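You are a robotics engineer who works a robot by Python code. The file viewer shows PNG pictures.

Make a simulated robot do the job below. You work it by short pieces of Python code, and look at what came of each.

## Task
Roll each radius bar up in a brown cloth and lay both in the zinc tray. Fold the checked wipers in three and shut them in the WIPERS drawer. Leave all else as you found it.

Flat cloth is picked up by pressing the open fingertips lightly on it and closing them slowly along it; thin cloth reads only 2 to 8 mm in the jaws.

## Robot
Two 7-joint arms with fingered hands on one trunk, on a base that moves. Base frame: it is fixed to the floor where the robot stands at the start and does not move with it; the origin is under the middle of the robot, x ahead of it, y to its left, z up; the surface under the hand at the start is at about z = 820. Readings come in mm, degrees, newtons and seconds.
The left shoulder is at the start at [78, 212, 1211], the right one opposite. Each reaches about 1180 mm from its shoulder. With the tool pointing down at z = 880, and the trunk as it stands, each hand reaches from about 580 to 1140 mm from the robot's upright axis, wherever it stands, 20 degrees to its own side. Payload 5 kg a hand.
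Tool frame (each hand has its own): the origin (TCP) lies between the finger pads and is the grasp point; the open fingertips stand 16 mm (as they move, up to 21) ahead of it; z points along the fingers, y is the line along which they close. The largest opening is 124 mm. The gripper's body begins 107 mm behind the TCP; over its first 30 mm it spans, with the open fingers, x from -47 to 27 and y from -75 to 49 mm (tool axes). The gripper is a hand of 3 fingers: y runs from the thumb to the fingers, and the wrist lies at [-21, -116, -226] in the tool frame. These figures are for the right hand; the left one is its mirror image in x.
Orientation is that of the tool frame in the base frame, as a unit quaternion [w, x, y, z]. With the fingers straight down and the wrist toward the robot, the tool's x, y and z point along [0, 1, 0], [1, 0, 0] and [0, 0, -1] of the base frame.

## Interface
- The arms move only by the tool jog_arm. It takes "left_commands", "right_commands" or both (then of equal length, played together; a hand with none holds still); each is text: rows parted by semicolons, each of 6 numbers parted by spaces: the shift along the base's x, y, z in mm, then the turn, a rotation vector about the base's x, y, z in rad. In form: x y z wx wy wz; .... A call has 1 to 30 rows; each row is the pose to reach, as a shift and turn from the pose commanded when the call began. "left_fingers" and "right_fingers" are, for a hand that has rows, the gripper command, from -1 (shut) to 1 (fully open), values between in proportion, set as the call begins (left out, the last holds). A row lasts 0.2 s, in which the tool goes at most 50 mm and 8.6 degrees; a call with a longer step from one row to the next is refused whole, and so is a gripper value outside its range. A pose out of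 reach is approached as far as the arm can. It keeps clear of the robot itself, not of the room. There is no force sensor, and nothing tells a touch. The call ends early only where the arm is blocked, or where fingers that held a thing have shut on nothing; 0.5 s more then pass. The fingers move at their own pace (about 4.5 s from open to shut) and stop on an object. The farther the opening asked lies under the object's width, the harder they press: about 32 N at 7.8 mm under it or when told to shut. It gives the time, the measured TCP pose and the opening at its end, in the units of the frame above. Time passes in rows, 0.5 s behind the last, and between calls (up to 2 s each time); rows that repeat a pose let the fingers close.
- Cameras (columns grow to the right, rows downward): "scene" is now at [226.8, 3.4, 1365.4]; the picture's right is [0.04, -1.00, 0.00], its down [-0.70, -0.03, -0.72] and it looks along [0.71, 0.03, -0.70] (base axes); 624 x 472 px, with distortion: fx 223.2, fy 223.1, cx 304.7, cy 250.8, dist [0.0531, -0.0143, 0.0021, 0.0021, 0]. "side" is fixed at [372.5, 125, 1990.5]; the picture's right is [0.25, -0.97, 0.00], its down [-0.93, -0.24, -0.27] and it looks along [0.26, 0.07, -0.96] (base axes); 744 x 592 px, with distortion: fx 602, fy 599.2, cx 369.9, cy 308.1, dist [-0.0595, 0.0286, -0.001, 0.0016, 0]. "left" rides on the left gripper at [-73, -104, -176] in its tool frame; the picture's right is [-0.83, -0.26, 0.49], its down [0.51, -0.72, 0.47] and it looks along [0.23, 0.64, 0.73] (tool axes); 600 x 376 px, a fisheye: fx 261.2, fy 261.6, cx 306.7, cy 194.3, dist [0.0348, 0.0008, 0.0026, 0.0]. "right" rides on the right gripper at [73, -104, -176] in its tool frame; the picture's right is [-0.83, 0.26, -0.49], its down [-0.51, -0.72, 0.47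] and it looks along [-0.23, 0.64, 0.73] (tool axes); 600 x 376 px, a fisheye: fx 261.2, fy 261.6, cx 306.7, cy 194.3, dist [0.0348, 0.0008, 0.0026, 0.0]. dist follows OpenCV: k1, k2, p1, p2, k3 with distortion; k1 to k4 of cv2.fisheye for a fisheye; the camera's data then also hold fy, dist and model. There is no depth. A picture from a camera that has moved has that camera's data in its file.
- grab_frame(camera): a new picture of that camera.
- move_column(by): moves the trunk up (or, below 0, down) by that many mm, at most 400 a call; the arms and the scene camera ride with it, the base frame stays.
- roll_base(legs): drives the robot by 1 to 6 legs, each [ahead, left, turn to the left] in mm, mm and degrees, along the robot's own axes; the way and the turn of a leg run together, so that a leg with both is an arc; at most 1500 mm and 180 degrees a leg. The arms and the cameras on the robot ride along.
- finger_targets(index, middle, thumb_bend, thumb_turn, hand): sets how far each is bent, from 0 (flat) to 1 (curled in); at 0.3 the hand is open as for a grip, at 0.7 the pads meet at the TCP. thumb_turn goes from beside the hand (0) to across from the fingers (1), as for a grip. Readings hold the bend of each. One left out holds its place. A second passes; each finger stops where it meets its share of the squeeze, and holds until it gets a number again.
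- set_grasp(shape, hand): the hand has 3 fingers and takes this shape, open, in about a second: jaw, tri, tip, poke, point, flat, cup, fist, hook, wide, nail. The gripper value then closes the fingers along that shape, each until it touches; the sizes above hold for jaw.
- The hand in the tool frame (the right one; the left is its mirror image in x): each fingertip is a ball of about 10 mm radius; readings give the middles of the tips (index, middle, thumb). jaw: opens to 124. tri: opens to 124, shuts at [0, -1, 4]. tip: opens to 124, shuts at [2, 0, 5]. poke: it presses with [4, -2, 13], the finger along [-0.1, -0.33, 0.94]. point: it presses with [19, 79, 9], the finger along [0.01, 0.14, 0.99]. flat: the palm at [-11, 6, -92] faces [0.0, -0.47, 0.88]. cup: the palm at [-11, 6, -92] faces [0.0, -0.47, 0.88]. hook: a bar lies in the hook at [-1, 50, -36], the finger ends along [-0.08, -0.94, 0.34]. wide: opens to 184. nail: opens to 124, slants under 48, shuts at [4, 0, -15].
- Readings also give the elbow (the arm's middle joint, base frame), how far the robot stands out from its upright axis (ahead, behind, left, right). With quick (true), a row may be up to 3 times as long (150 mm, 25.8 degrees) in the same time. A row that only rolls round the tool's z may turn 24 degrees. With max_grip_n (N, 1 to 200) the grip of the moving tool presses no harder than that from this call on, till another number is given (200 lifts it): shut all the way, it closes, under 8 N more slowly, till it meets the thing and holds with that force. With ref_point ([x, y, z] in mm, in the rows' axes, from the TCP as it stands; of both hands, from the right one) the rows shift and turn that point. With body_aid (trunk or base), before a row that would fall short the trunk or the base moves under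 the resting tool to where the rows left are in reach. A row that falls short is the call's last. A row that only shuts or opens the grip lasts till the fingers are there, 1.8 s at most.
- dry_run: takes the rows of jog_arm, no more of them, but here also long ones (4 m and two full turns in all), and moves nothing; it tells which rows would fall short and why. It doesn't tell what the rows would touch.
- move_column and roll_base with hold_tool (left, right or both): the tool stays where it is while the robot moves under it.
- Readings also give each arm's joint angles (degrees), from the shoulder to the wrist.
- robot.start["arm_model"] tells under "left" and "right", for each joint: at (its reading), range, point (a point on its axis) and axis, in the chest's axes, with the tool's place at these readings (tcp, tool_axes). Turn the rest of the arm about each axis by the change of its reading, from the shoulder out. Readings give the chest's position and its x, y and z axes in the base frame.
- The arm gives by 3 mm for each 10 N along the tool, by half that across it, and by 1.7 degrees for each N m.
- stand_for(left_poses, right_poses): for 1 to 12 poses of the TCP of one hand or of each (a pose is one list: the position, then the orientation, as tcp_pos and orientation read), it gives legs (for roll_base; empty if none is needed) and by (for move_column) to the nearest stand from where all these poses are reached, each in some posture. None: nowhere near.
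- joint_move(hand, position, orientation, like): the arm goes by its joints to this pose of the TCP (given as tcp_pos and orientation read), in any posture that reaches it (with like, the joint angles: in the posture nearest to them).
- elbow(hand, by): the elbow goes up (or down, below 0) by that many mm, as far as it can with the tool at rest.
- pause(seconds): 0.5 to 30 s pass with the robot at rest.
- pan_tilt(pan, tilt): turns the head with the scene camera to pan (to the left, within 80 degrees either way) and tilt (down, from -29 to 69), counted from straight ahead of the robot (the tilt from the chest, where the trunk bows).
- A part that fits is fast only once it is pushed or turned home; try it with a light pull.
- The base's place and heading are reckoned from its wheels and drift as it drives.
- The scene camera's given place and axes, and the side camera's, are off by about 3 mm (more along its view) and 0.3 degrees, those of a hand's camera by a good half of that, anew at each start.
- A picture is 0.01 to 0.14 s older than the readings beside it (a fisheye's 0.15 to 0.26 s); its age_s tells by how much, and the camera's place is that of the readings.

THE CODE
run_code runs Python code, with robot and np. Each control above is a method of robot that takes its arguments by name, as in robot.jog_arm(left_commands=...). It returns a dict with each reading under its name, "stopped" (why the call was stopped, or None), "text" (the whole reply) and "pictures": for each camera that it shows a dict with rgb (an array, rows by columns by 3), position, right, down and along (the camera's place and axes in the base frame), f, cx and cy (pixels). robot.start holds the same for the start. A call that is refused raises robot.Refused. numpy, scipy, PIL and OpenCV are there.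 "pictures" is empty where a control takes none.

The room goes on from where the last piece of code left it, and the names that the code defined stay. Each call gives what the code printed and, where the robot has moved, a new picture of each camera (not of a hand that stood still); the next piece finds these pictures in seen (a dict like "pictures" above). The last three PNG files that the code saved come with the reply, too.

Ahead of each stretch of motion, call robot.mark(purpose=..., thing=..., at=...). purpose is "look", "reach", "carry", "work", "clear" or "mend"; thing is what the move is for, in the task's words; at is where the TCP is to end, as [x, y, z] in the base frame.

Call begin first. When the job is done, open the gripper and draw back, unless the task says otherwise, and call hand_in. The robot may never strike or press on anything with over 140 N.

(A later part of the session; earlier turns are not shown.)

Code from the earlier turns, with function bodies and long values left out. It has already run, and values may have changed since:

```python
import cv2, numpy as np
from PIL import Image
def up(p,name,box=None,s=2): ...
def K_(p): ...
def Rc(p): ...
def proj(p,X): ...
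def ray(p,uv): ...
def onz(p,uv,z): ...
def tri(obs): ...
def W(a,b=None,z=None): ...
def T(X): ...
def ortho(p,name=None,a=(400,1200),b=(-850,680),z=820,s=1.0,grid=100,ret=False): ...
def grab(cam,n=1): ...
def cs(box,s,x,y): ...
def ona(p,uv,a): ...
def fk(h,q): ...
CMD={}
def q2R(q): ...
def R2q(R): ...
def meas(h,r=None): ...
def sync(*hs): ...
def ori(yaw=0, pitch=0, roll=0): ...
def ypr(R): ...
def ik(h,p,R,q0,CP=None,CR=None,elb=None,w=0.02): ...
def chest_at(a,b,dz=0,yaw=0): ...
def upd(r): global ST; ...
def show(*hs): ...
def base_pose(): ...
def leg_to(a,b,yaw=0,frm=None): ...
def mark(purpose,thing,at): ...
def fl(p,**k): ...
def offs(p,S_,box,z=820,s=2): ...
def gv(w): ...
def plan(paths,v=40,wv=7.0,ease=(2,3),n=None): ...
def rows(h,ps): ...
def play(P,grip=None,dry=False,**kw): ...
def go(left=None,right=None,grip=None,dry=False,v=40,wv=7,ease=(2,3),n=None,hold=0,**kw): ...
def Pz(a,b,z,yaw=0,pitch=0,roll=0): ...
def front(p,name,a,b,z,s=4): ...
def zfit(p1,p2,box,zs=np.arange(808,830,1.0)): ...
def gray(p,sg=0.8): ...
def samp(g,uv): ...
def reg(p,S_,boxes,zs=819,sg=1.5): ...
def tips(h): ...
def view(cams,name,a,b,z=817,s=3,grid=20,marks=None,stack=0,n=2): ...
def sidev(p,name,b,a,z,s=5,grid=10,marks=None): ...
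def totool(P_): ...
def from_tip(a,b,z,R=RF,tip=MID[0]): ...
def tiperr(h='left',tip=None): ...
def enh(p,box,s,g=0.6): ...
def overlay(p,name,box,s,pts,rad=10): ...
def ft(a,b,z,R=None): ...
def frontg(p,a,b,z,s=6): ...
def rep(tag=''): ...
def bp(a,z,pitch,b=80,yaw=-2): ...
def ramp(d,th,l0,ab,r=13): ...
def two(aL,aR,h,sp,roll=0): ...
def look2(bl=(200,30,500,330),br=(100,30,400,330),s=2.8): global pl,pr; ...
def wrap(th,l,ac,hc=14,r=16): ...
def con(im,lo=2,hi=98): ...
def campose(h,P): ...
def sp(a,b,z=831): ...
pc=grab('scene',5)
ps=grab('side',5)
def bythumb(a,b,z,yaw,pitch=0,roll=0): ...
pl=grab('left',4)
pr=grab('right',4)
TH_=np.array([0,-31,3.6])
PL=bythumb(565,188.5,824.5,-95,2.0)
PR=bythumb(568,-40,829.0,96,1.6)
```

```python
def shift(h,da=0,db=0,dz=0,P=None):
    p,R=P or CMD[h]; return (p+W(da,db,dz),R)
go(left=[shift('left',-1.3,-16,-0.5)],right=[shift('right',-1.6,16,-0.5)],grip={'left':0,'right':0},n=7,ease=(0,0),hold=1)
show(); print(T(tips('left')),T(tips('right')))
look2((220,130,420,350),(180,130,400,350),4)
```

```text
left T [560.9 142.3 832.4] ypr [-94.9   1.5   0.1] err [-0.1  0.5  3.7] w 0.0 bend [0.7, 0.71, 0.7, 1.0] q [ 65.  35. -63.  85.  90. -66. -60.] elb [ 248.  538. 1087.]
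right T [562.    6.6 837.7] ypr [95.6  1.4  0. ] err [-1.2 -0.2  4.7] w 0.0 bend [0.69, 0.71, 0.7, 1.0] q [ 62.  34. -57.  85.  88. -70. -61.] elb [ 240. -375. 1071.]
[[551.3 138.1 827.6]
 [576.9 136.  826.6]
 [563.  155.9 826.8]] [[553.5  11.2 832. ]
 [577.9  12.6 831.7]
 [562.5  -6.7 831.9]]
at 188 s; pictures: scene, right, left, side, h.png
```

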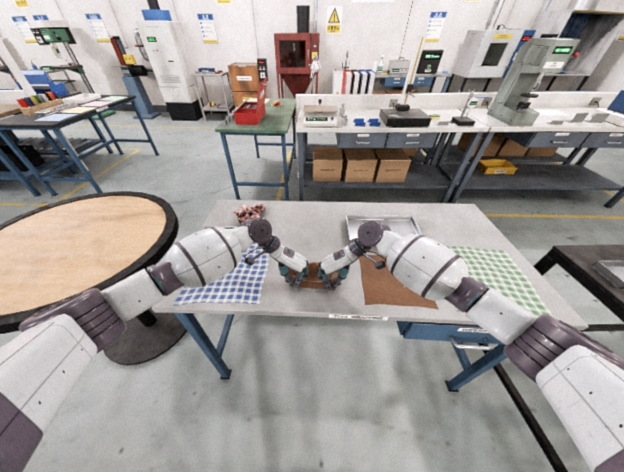

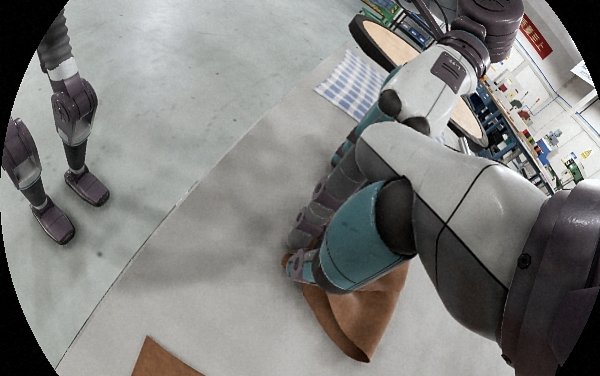

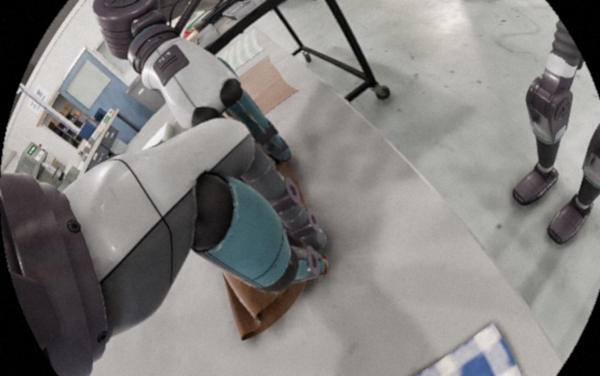

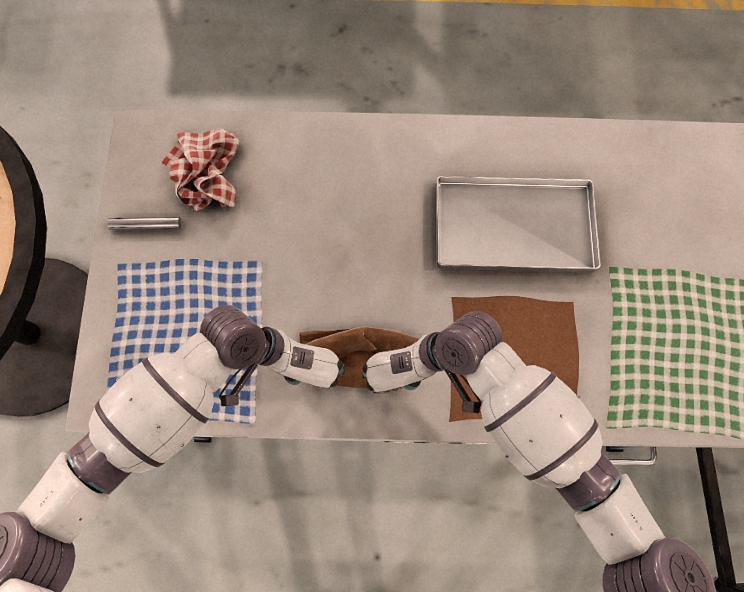

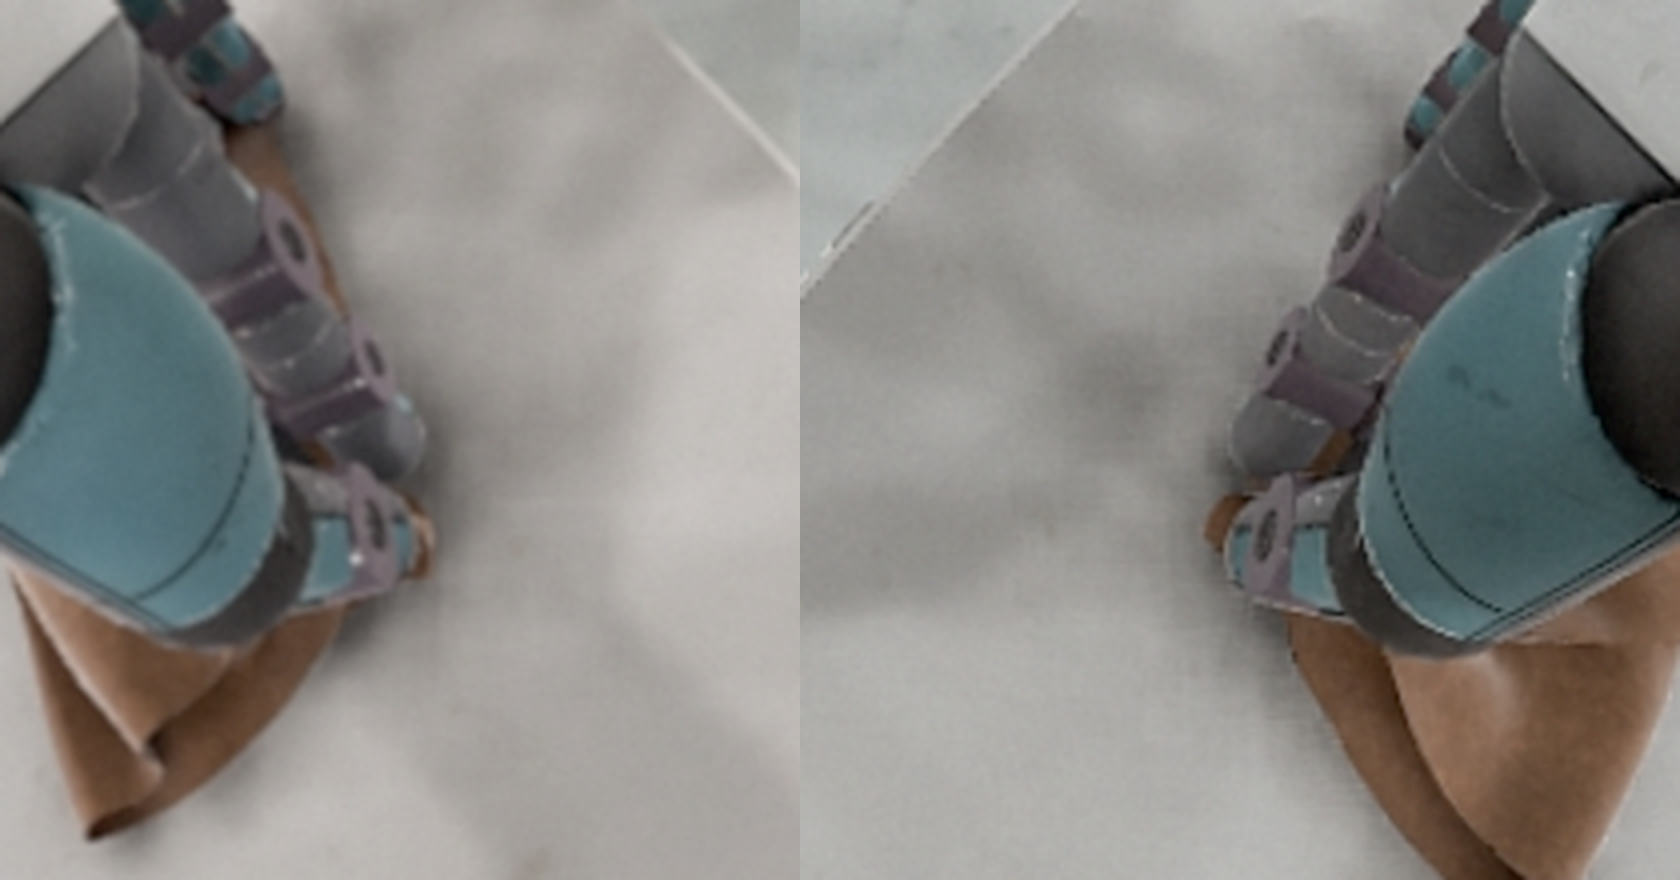

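```python
def two(aL,aR,h,bL,bR,yl=-92,yr=92,tilt=0):
    return Pz(aL,bL,821.5+h,yl,0,tilt),Pz(aR,bR,826+h,yr,0,-tilt)
mark('work','brown cloth round the radius bar',W(590,152,885))
w=[two(565,567,28,147,2,-94,95),two(582,587,60,153,-4)]
go(left=[x[0] for x in w],right=[x[1] for x in w],v=9,ease=(1,2))
show()
look2((200,100,420,350),(180,100,400,350),4)
ps=grab('side',4); ortho(ps,'v.png',(520,740),(-80,230),z=831,s=3,grid=10)
pc=grab('scene',4); Image.fromarray(enh(pc,(265,235,365,300),10,.7)).save('c.png')
```

```text
left T [581.4 151.  880.6] ypr [-92.2   0.    0.1] err [-0.6 -2.  -0.9] w 0.0 bend [0.71, 0.71, 0.71, 1.0] q [ 68.  36. -62.  86.  90. -68. -55.] elb [ 261.  543. 1112.]
right T [586.1  -2.  887.4] ypr [92.1  0.4  0.1] err [-0.9  2.   1.4] w 0.0 bend [0.7, 0.71, 0.7, 1.0] q [ 65.  34. -56.  86.  87. -73. -56.] elb [ 254. -378. 1093.]
at 190 s; pictures: scene, right, left, side, h.png, v.png, c.png
```

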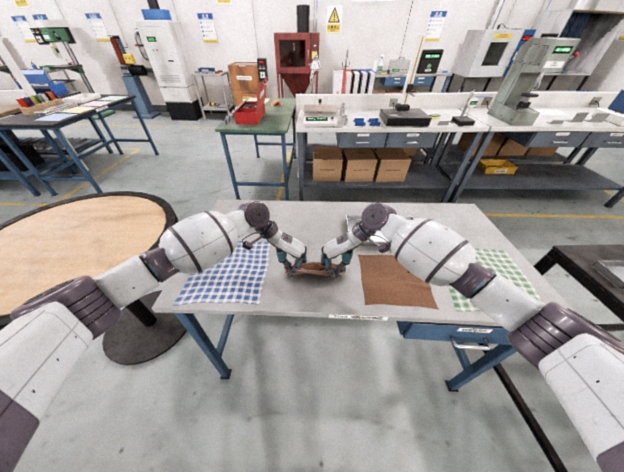

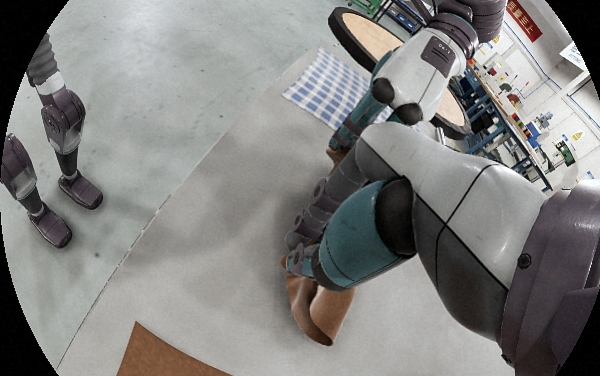

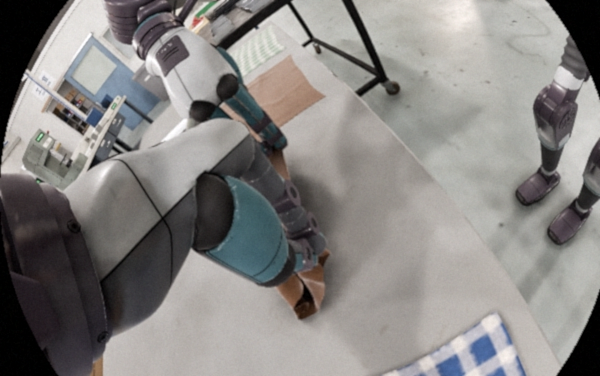

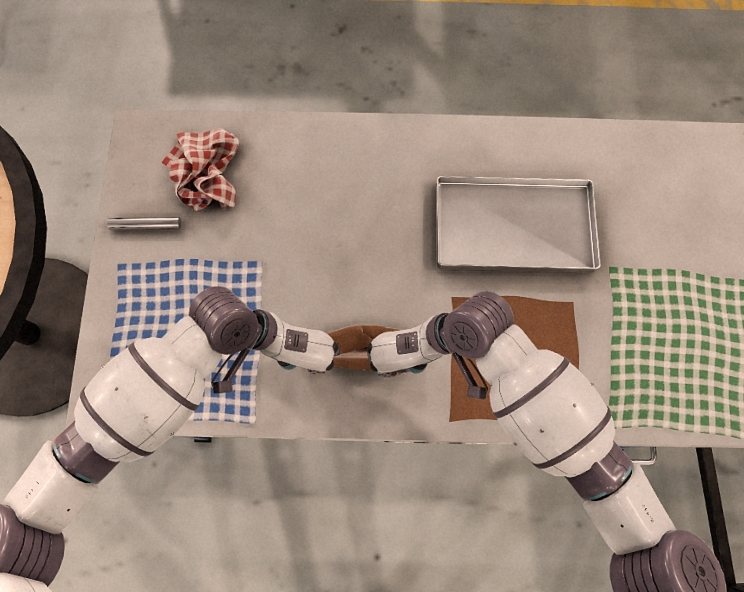

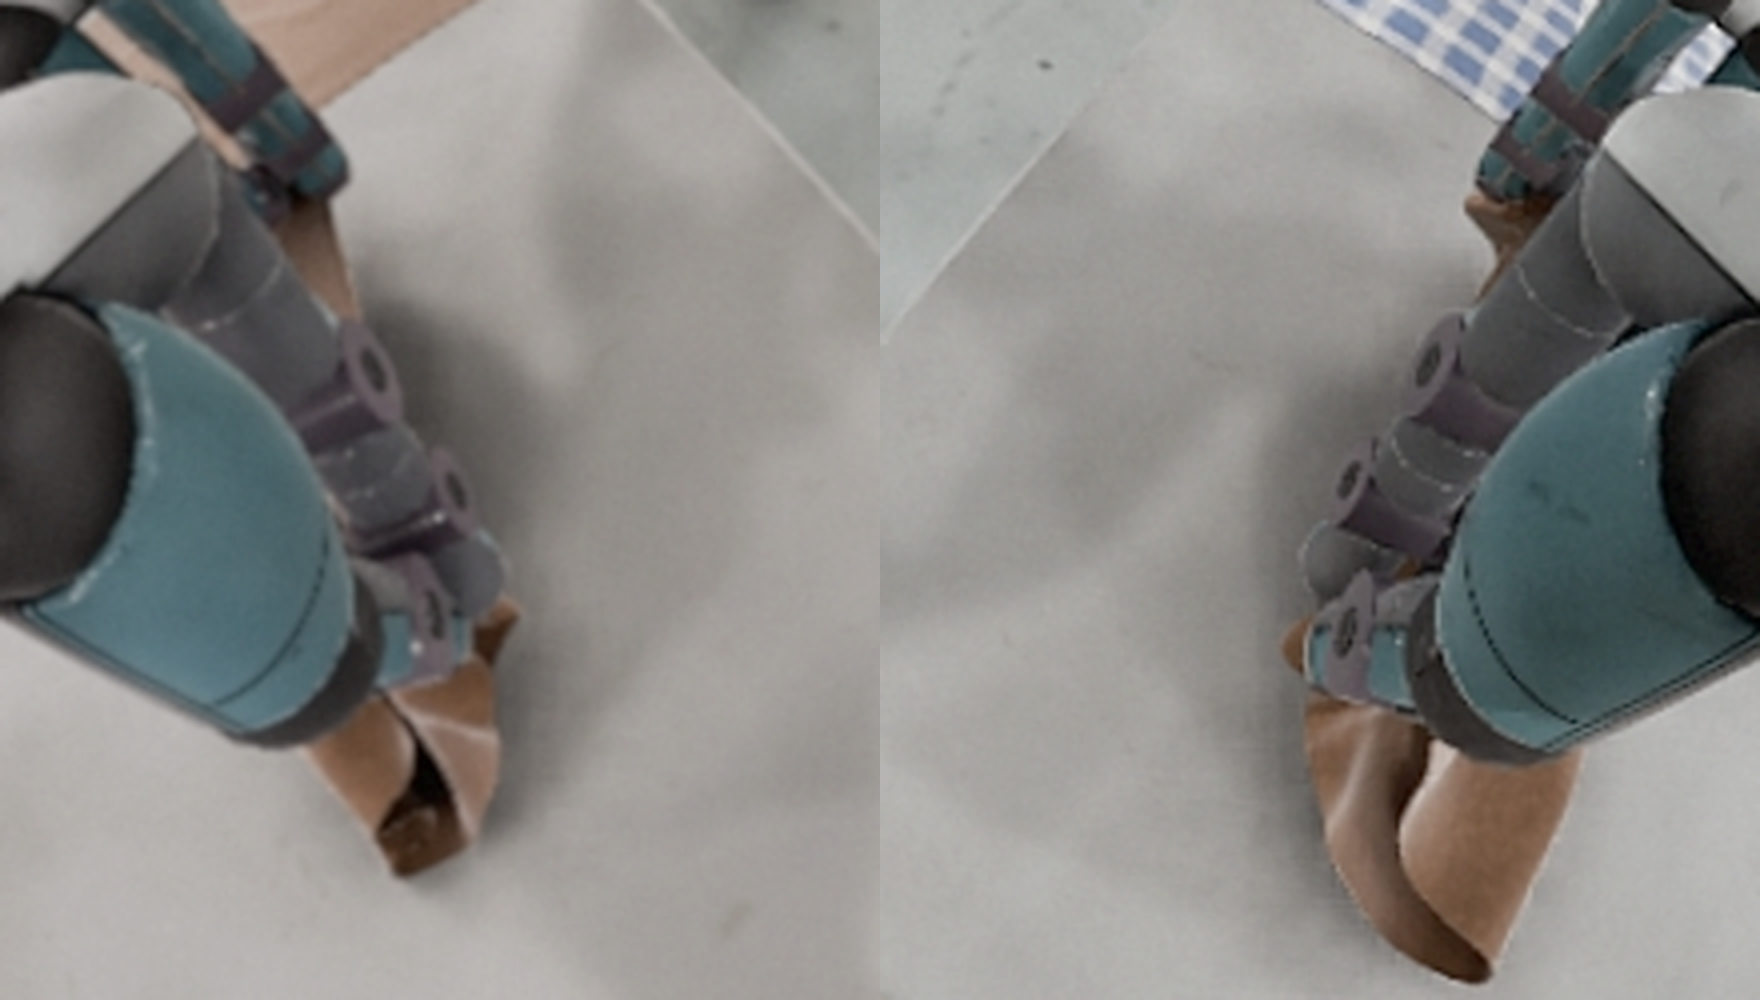

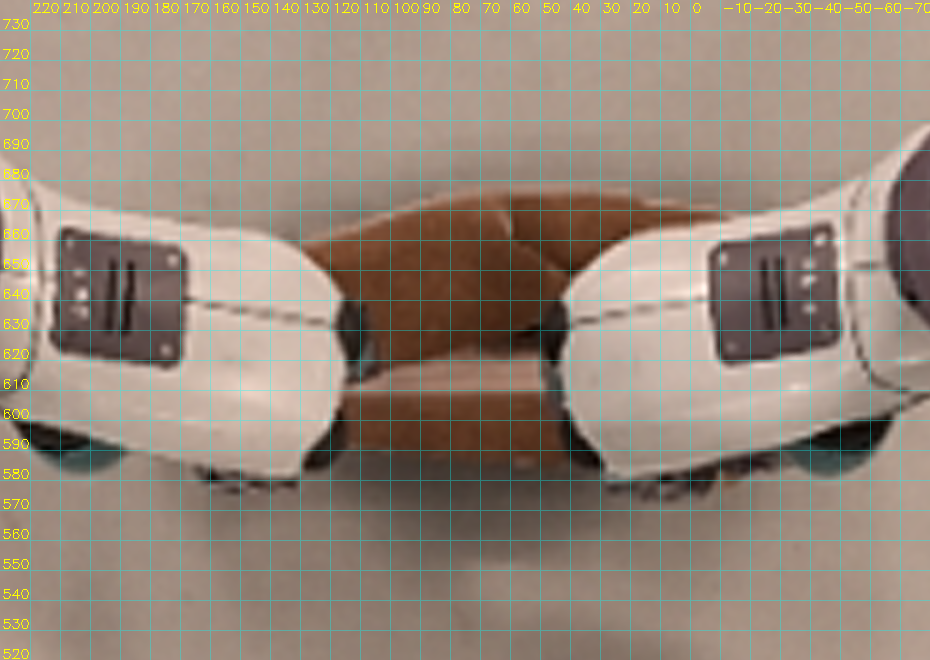

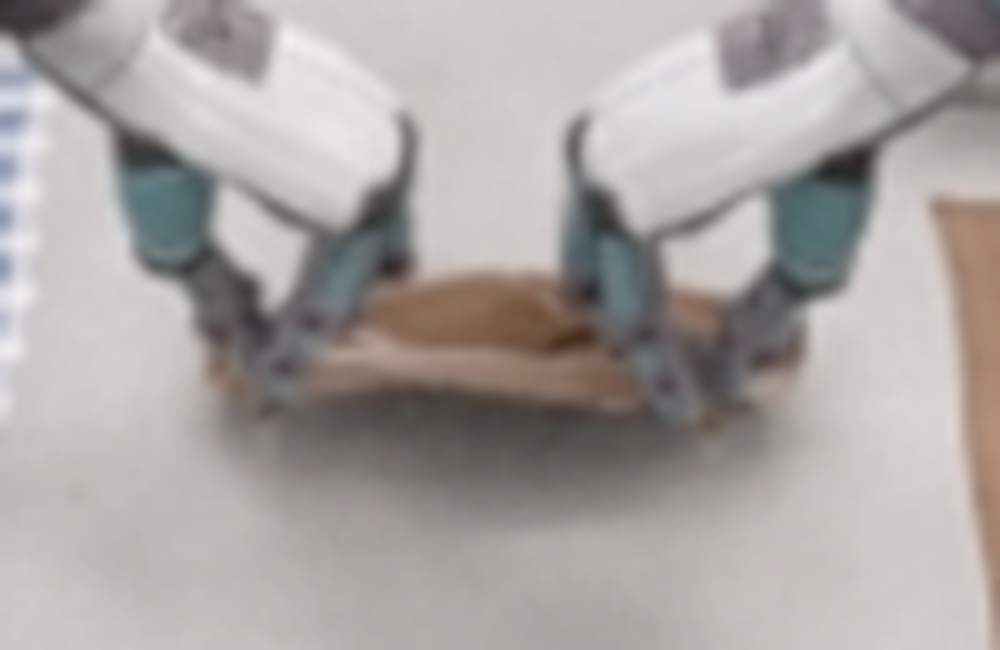

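```python
w=[two(592,596,76,151,-3),two(604,607,92,151,-3)]
go(left=[x[0] for x in w],right=[x[1] for x in w],v=8,ease=(1,2))
show()
look2((200,100,420,350),(180,100,400,350),4)
ps=grab('side',4); ortho(ps,'v.png',(540,760),(-80,230),z=831,s=3,grid=10)
pc=grab('scene',4); Image.fromarray(enh(pc,(265,225,365,295),10,.7)).save('c.png')
```

```text
left T [603.3 150.7 912.4] ypr [-92.1  -0.    0. ] err [-0.7 -0.3 -1.1] w 0.0 bend [0.71, 0.71, 0.71, 1.0] q [ 71.  34. -62.  84.  91. -71. -55.] elb [ 277.  534. 1125.]
right T [606.2  -1.3 918.4] ypr [92.1  0.4  0.1] err [-0.8  1.7  0.4] w 0.0 bend [0.7, 0.71, 0.7, 1.0] q [ 68.  33. -56.  84.  89. -75. -55.] elb [ 271. -371. 1109.]
at 192 s; pictures: scene, right, left, side, h.png, v.png, c.png
```

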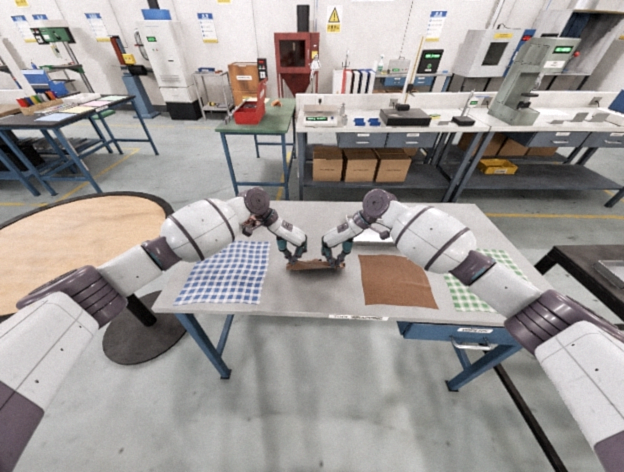

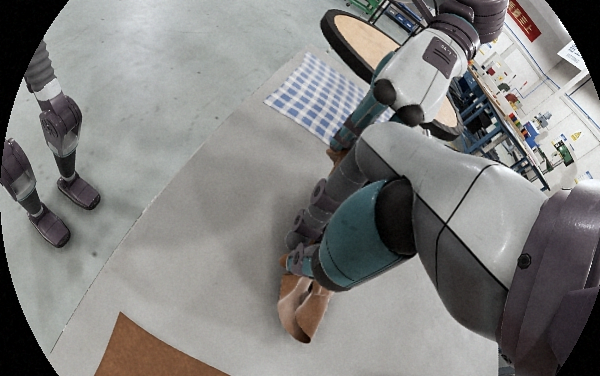

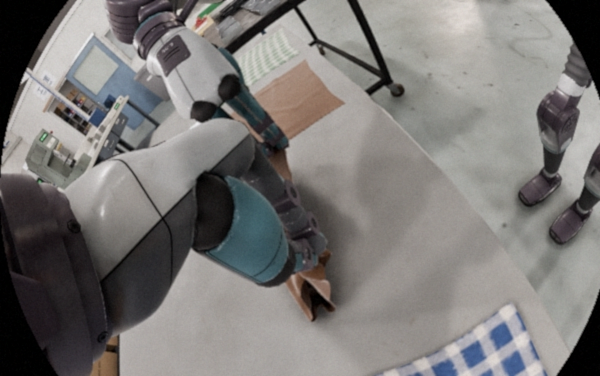

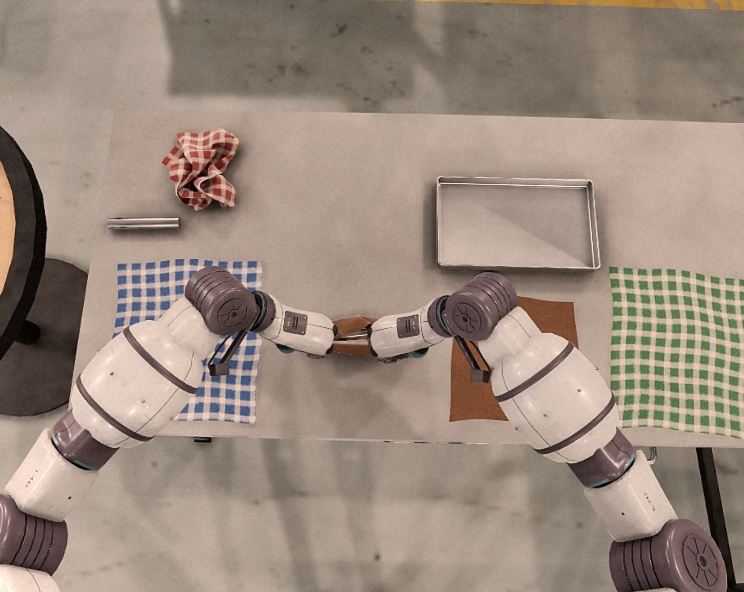

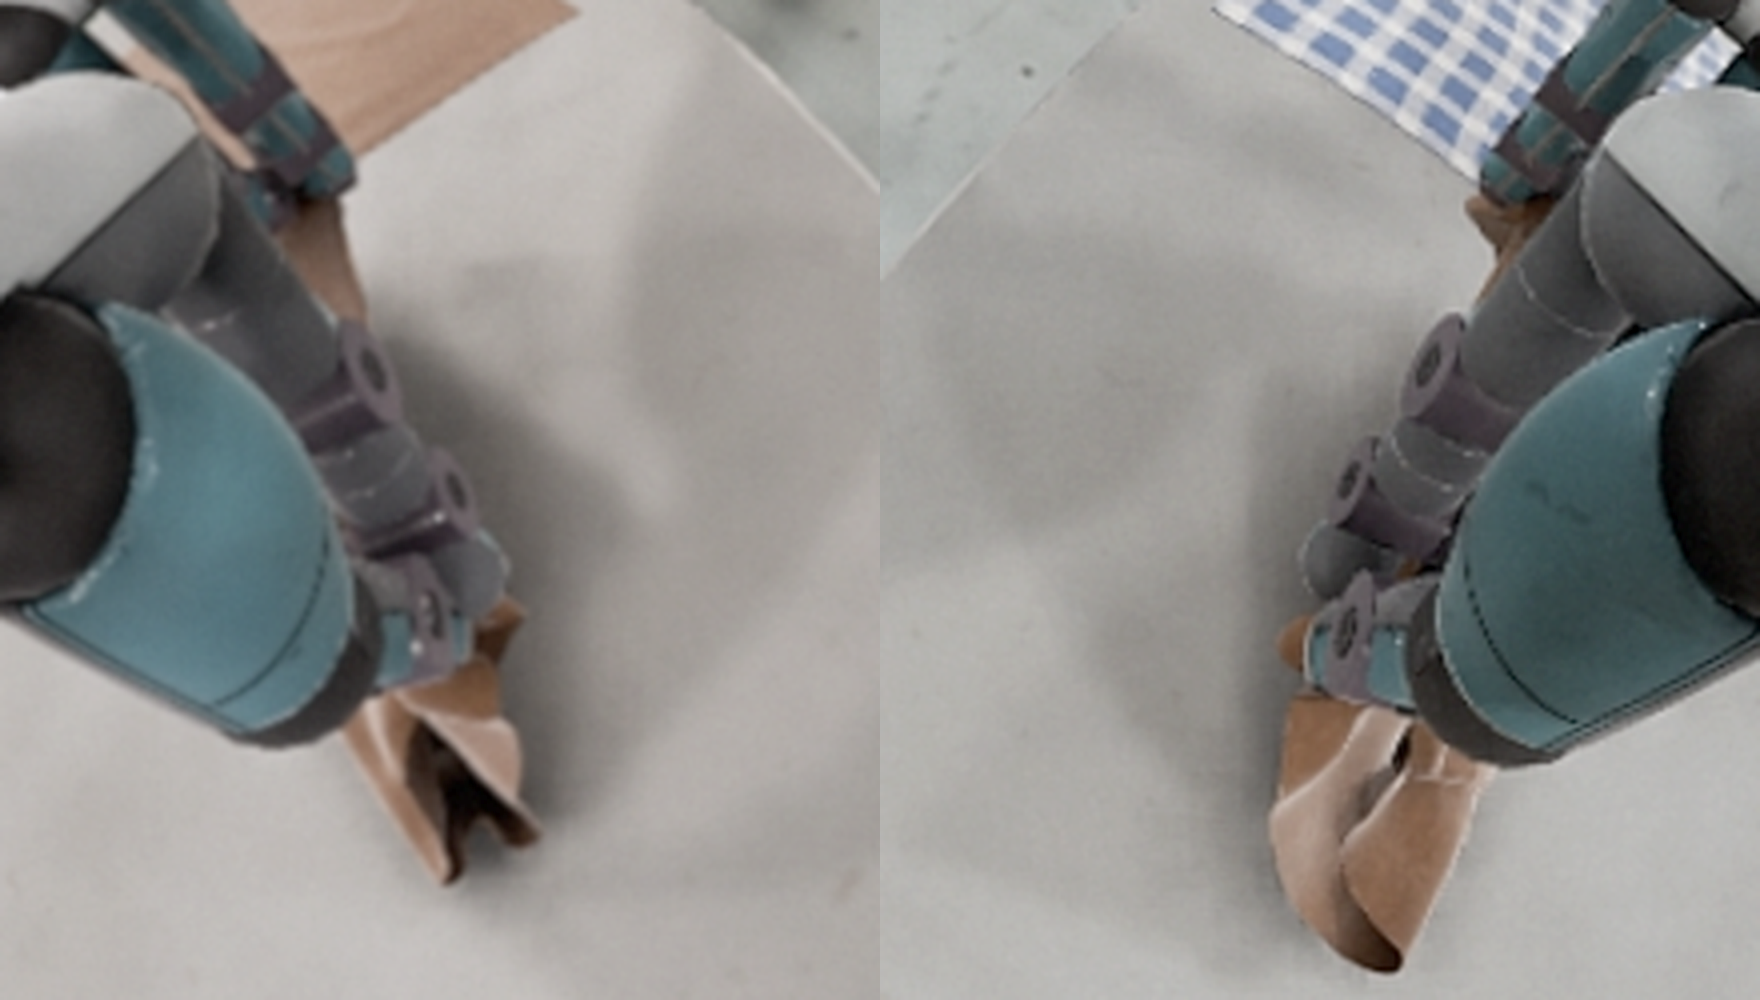

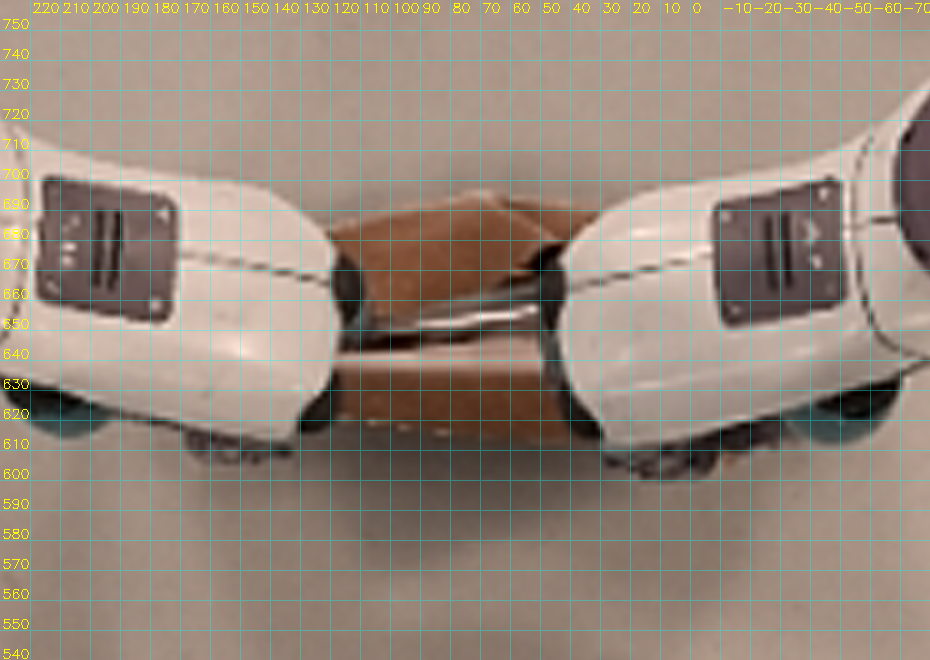

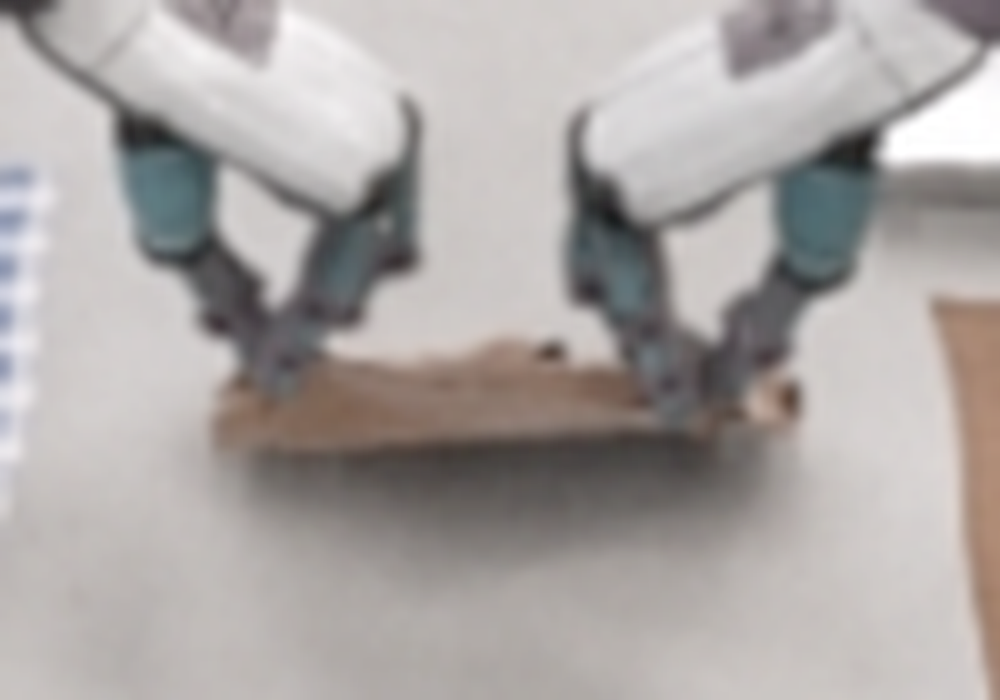

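```python
w=[two(614,615,107,150,-3),two(624,623,122,150,-3)]
go(left=[x[0] for x in w],right=[x[1] for x in w],v=8,ease=(1,2))
show()
look2((200,100,420,350),(180,100,400,350),4)
ps=grab('side',4); ortho(ps,'v.png',(560,780),(-80,230),z=831,s=3,grid=10)
pc=grab('scene',4); Image.fromarray(enh(pc,(265,220,365,290),10,.7)).save('c.png')
```

```text
left T [623.9 149.1 943.1] ypr [-92.1   0.    0.1] err [-0.1 -0.9 -0.4] w 0.0 bend [0.71, 0.71, 0.71, 1.0] q [ 74.  33. -62.  82.  93. -73. -55.] elb [ 293.  527. 1142.]
right T [622.7  -1.8 948.4] ypr [92.1  0.2  0.1] err [-0.3  1.2  0.4] w 0.0 bend [0.7, 0.71, 0.7, 1.0] q [ 71.  32. -55.  82.  90. -77. -55.] elb [ 284. -364. 1122.]
at 194 s; pictures: scene, right, left, side, h.png, v.png, c.png
```

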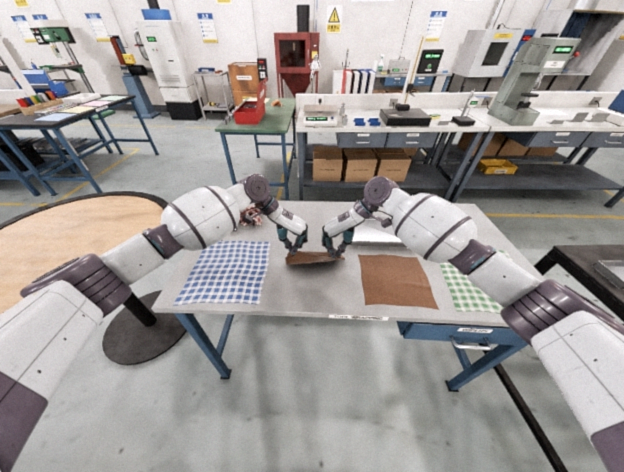

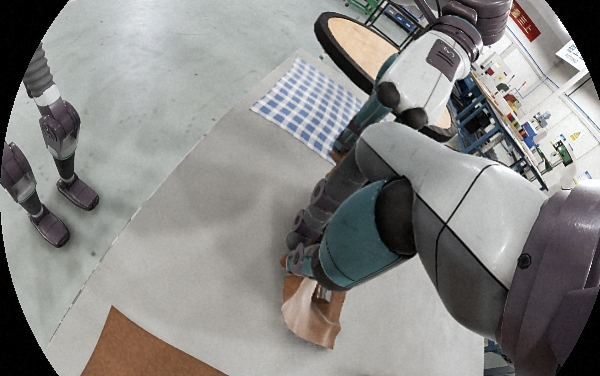

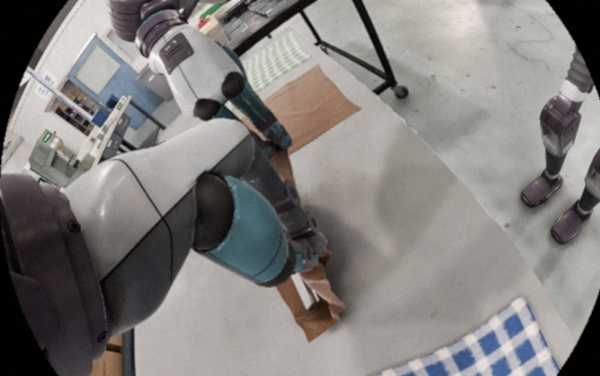

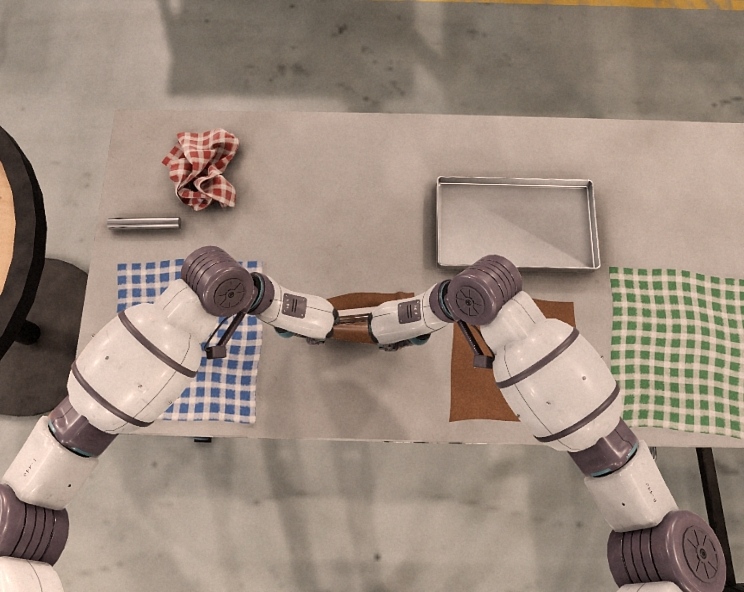

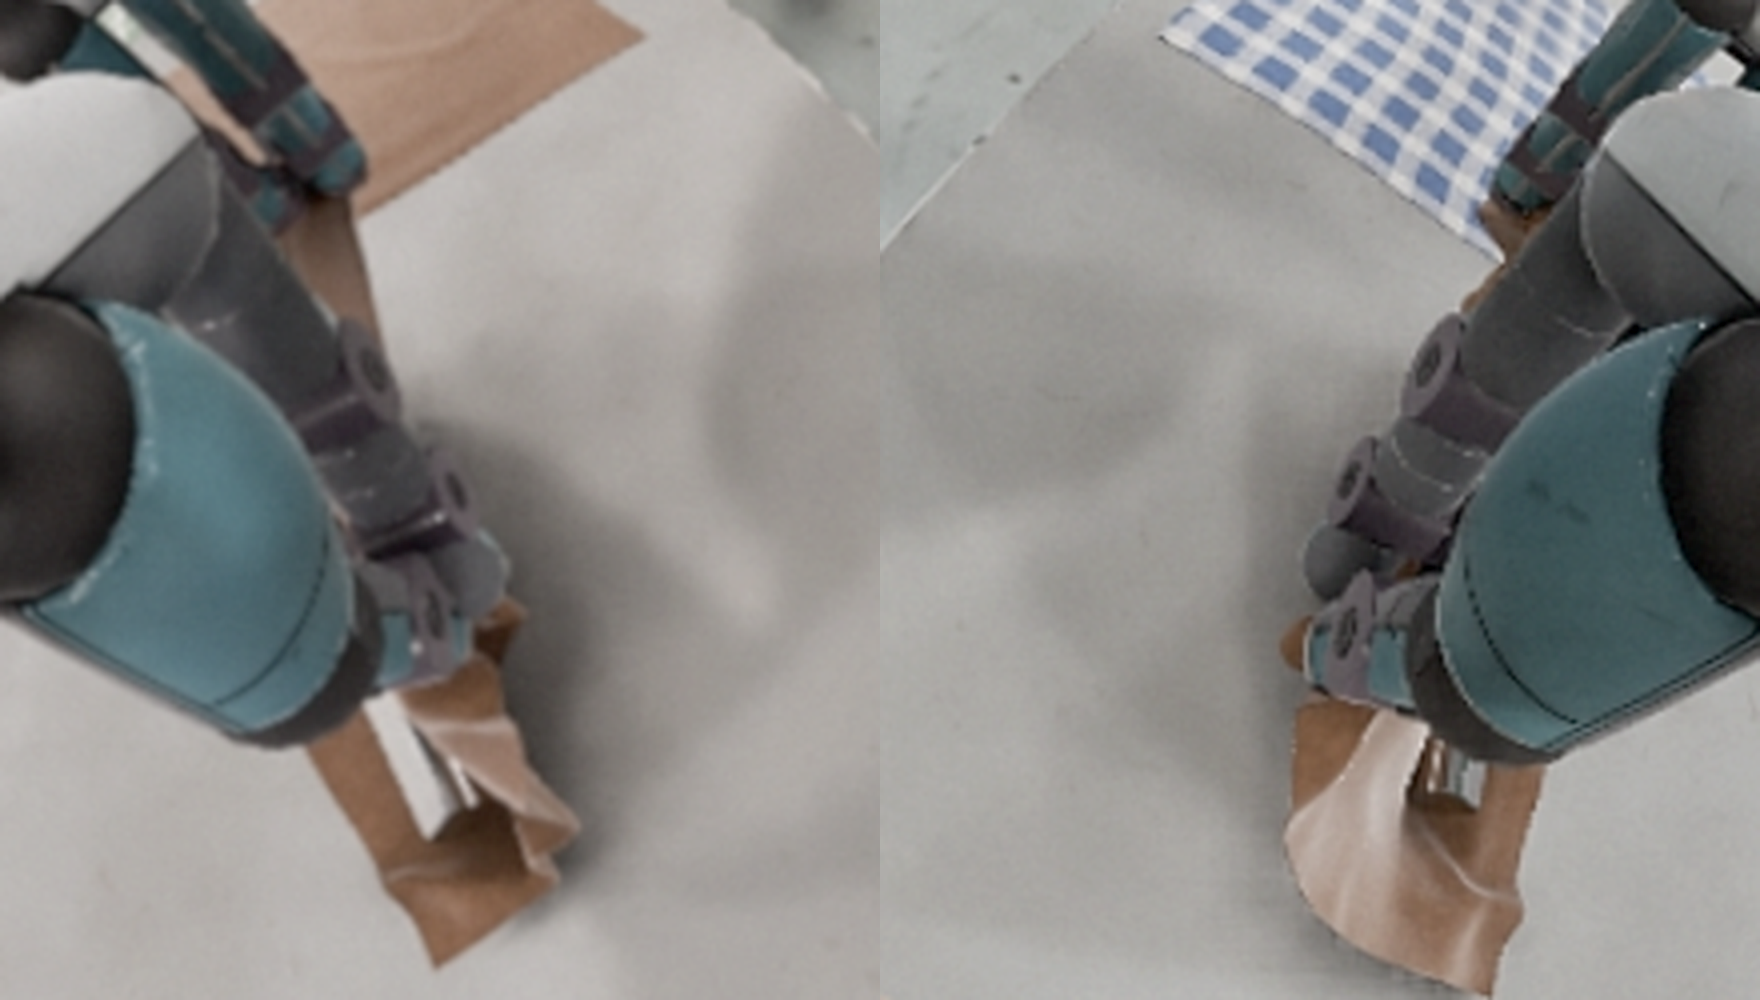

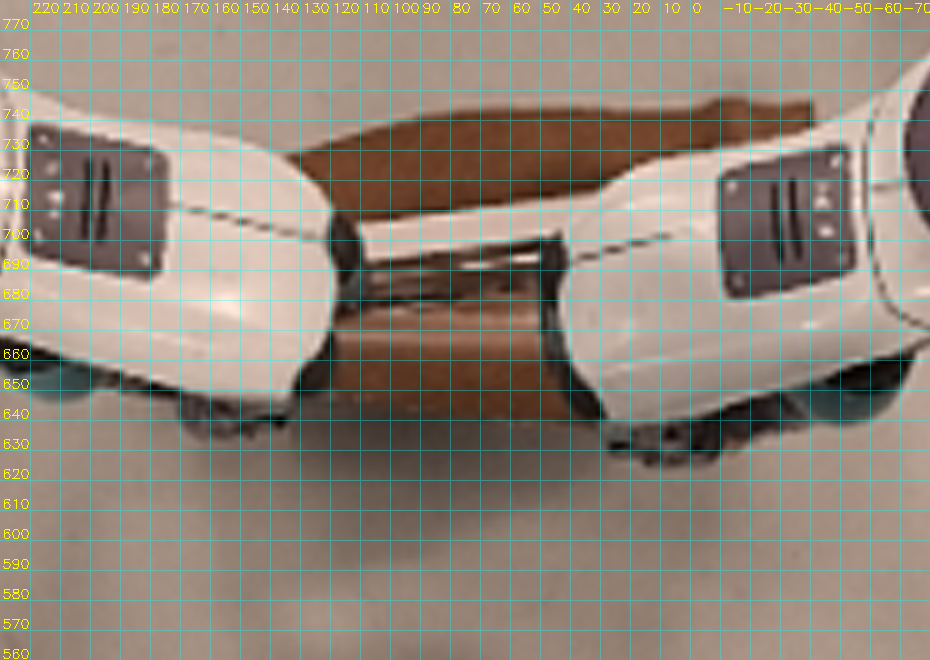

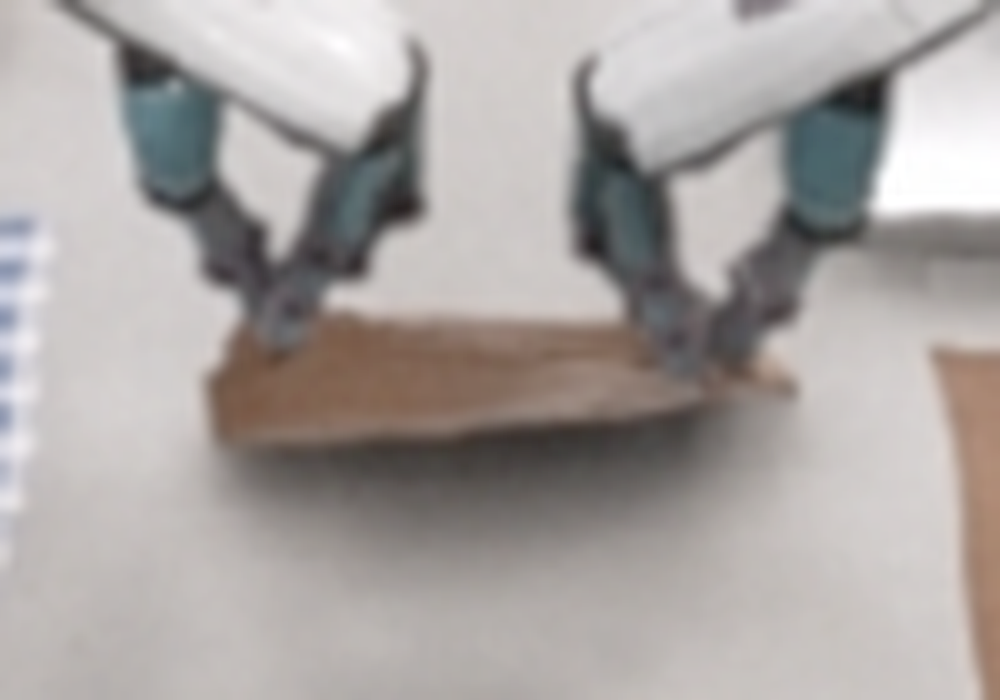

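```python
w=[two(594,597,88,149,-2),two(568,573,45,149,-2),two(556,562,16,149,-2)]
go(left=[x[0] for x in w],right=[x[1] for x in w],v=20,ease=(2,3))
mark('clear','brown cloth',W(600,190,890))
go(left=[shift('left',0,12,-1)],right=[shift('right',0,-12,-1)],grip={'left':35,'right':35},n=6,ease=(0,0))
go(left=[Pz(562,166,868,-92,0),Pz(640,185,890,-88,4)],right=[Pz(568,-19,873,92,0),Pz(645,-36,894,92,4)],v=30)
show()
pl=grab('left',4); pr=grab('right',4)
Image.fromarray(np.concatenate([enh(pl,(230,90,490,370),3.4,.8),enh(pr,(130,90,390,370),3.4,.8)],1)).save('h.png')
ps=grab('side',4); ortho(ps,'v.png',(520,780),(-80,230),z=822,s=3,grid=10)
pc=grab('scene',4); Image.fromarray(enh(pc,(265,225,365,300),10,.7)).save('c.png')
```

```text
left T [639.8 184.8 889.7] ypr [-88.2   3.6  -0. ] err [-0.2 -0.2 -0.3] w 36.2 bend [0.59, 0.58, 0.58, 1.0] q [ 70.  34. -59.  76.  95. -68. -61.] elb [ 273.  535. 1118.]
right T [644.2 -36.1 894.3] ypr [91.9  3.9  0.1] err [-0.8 -0.1  0.3] w 35.5 bend [0.59, 0.59, 0.58, 1.0] q [ 68.  32. -54.  74.  93. -75. -66.] elb [ 273. -363. 1105.]
at 200 s; pictures: scene, right, left, side, h.png, v.png, c.png
```

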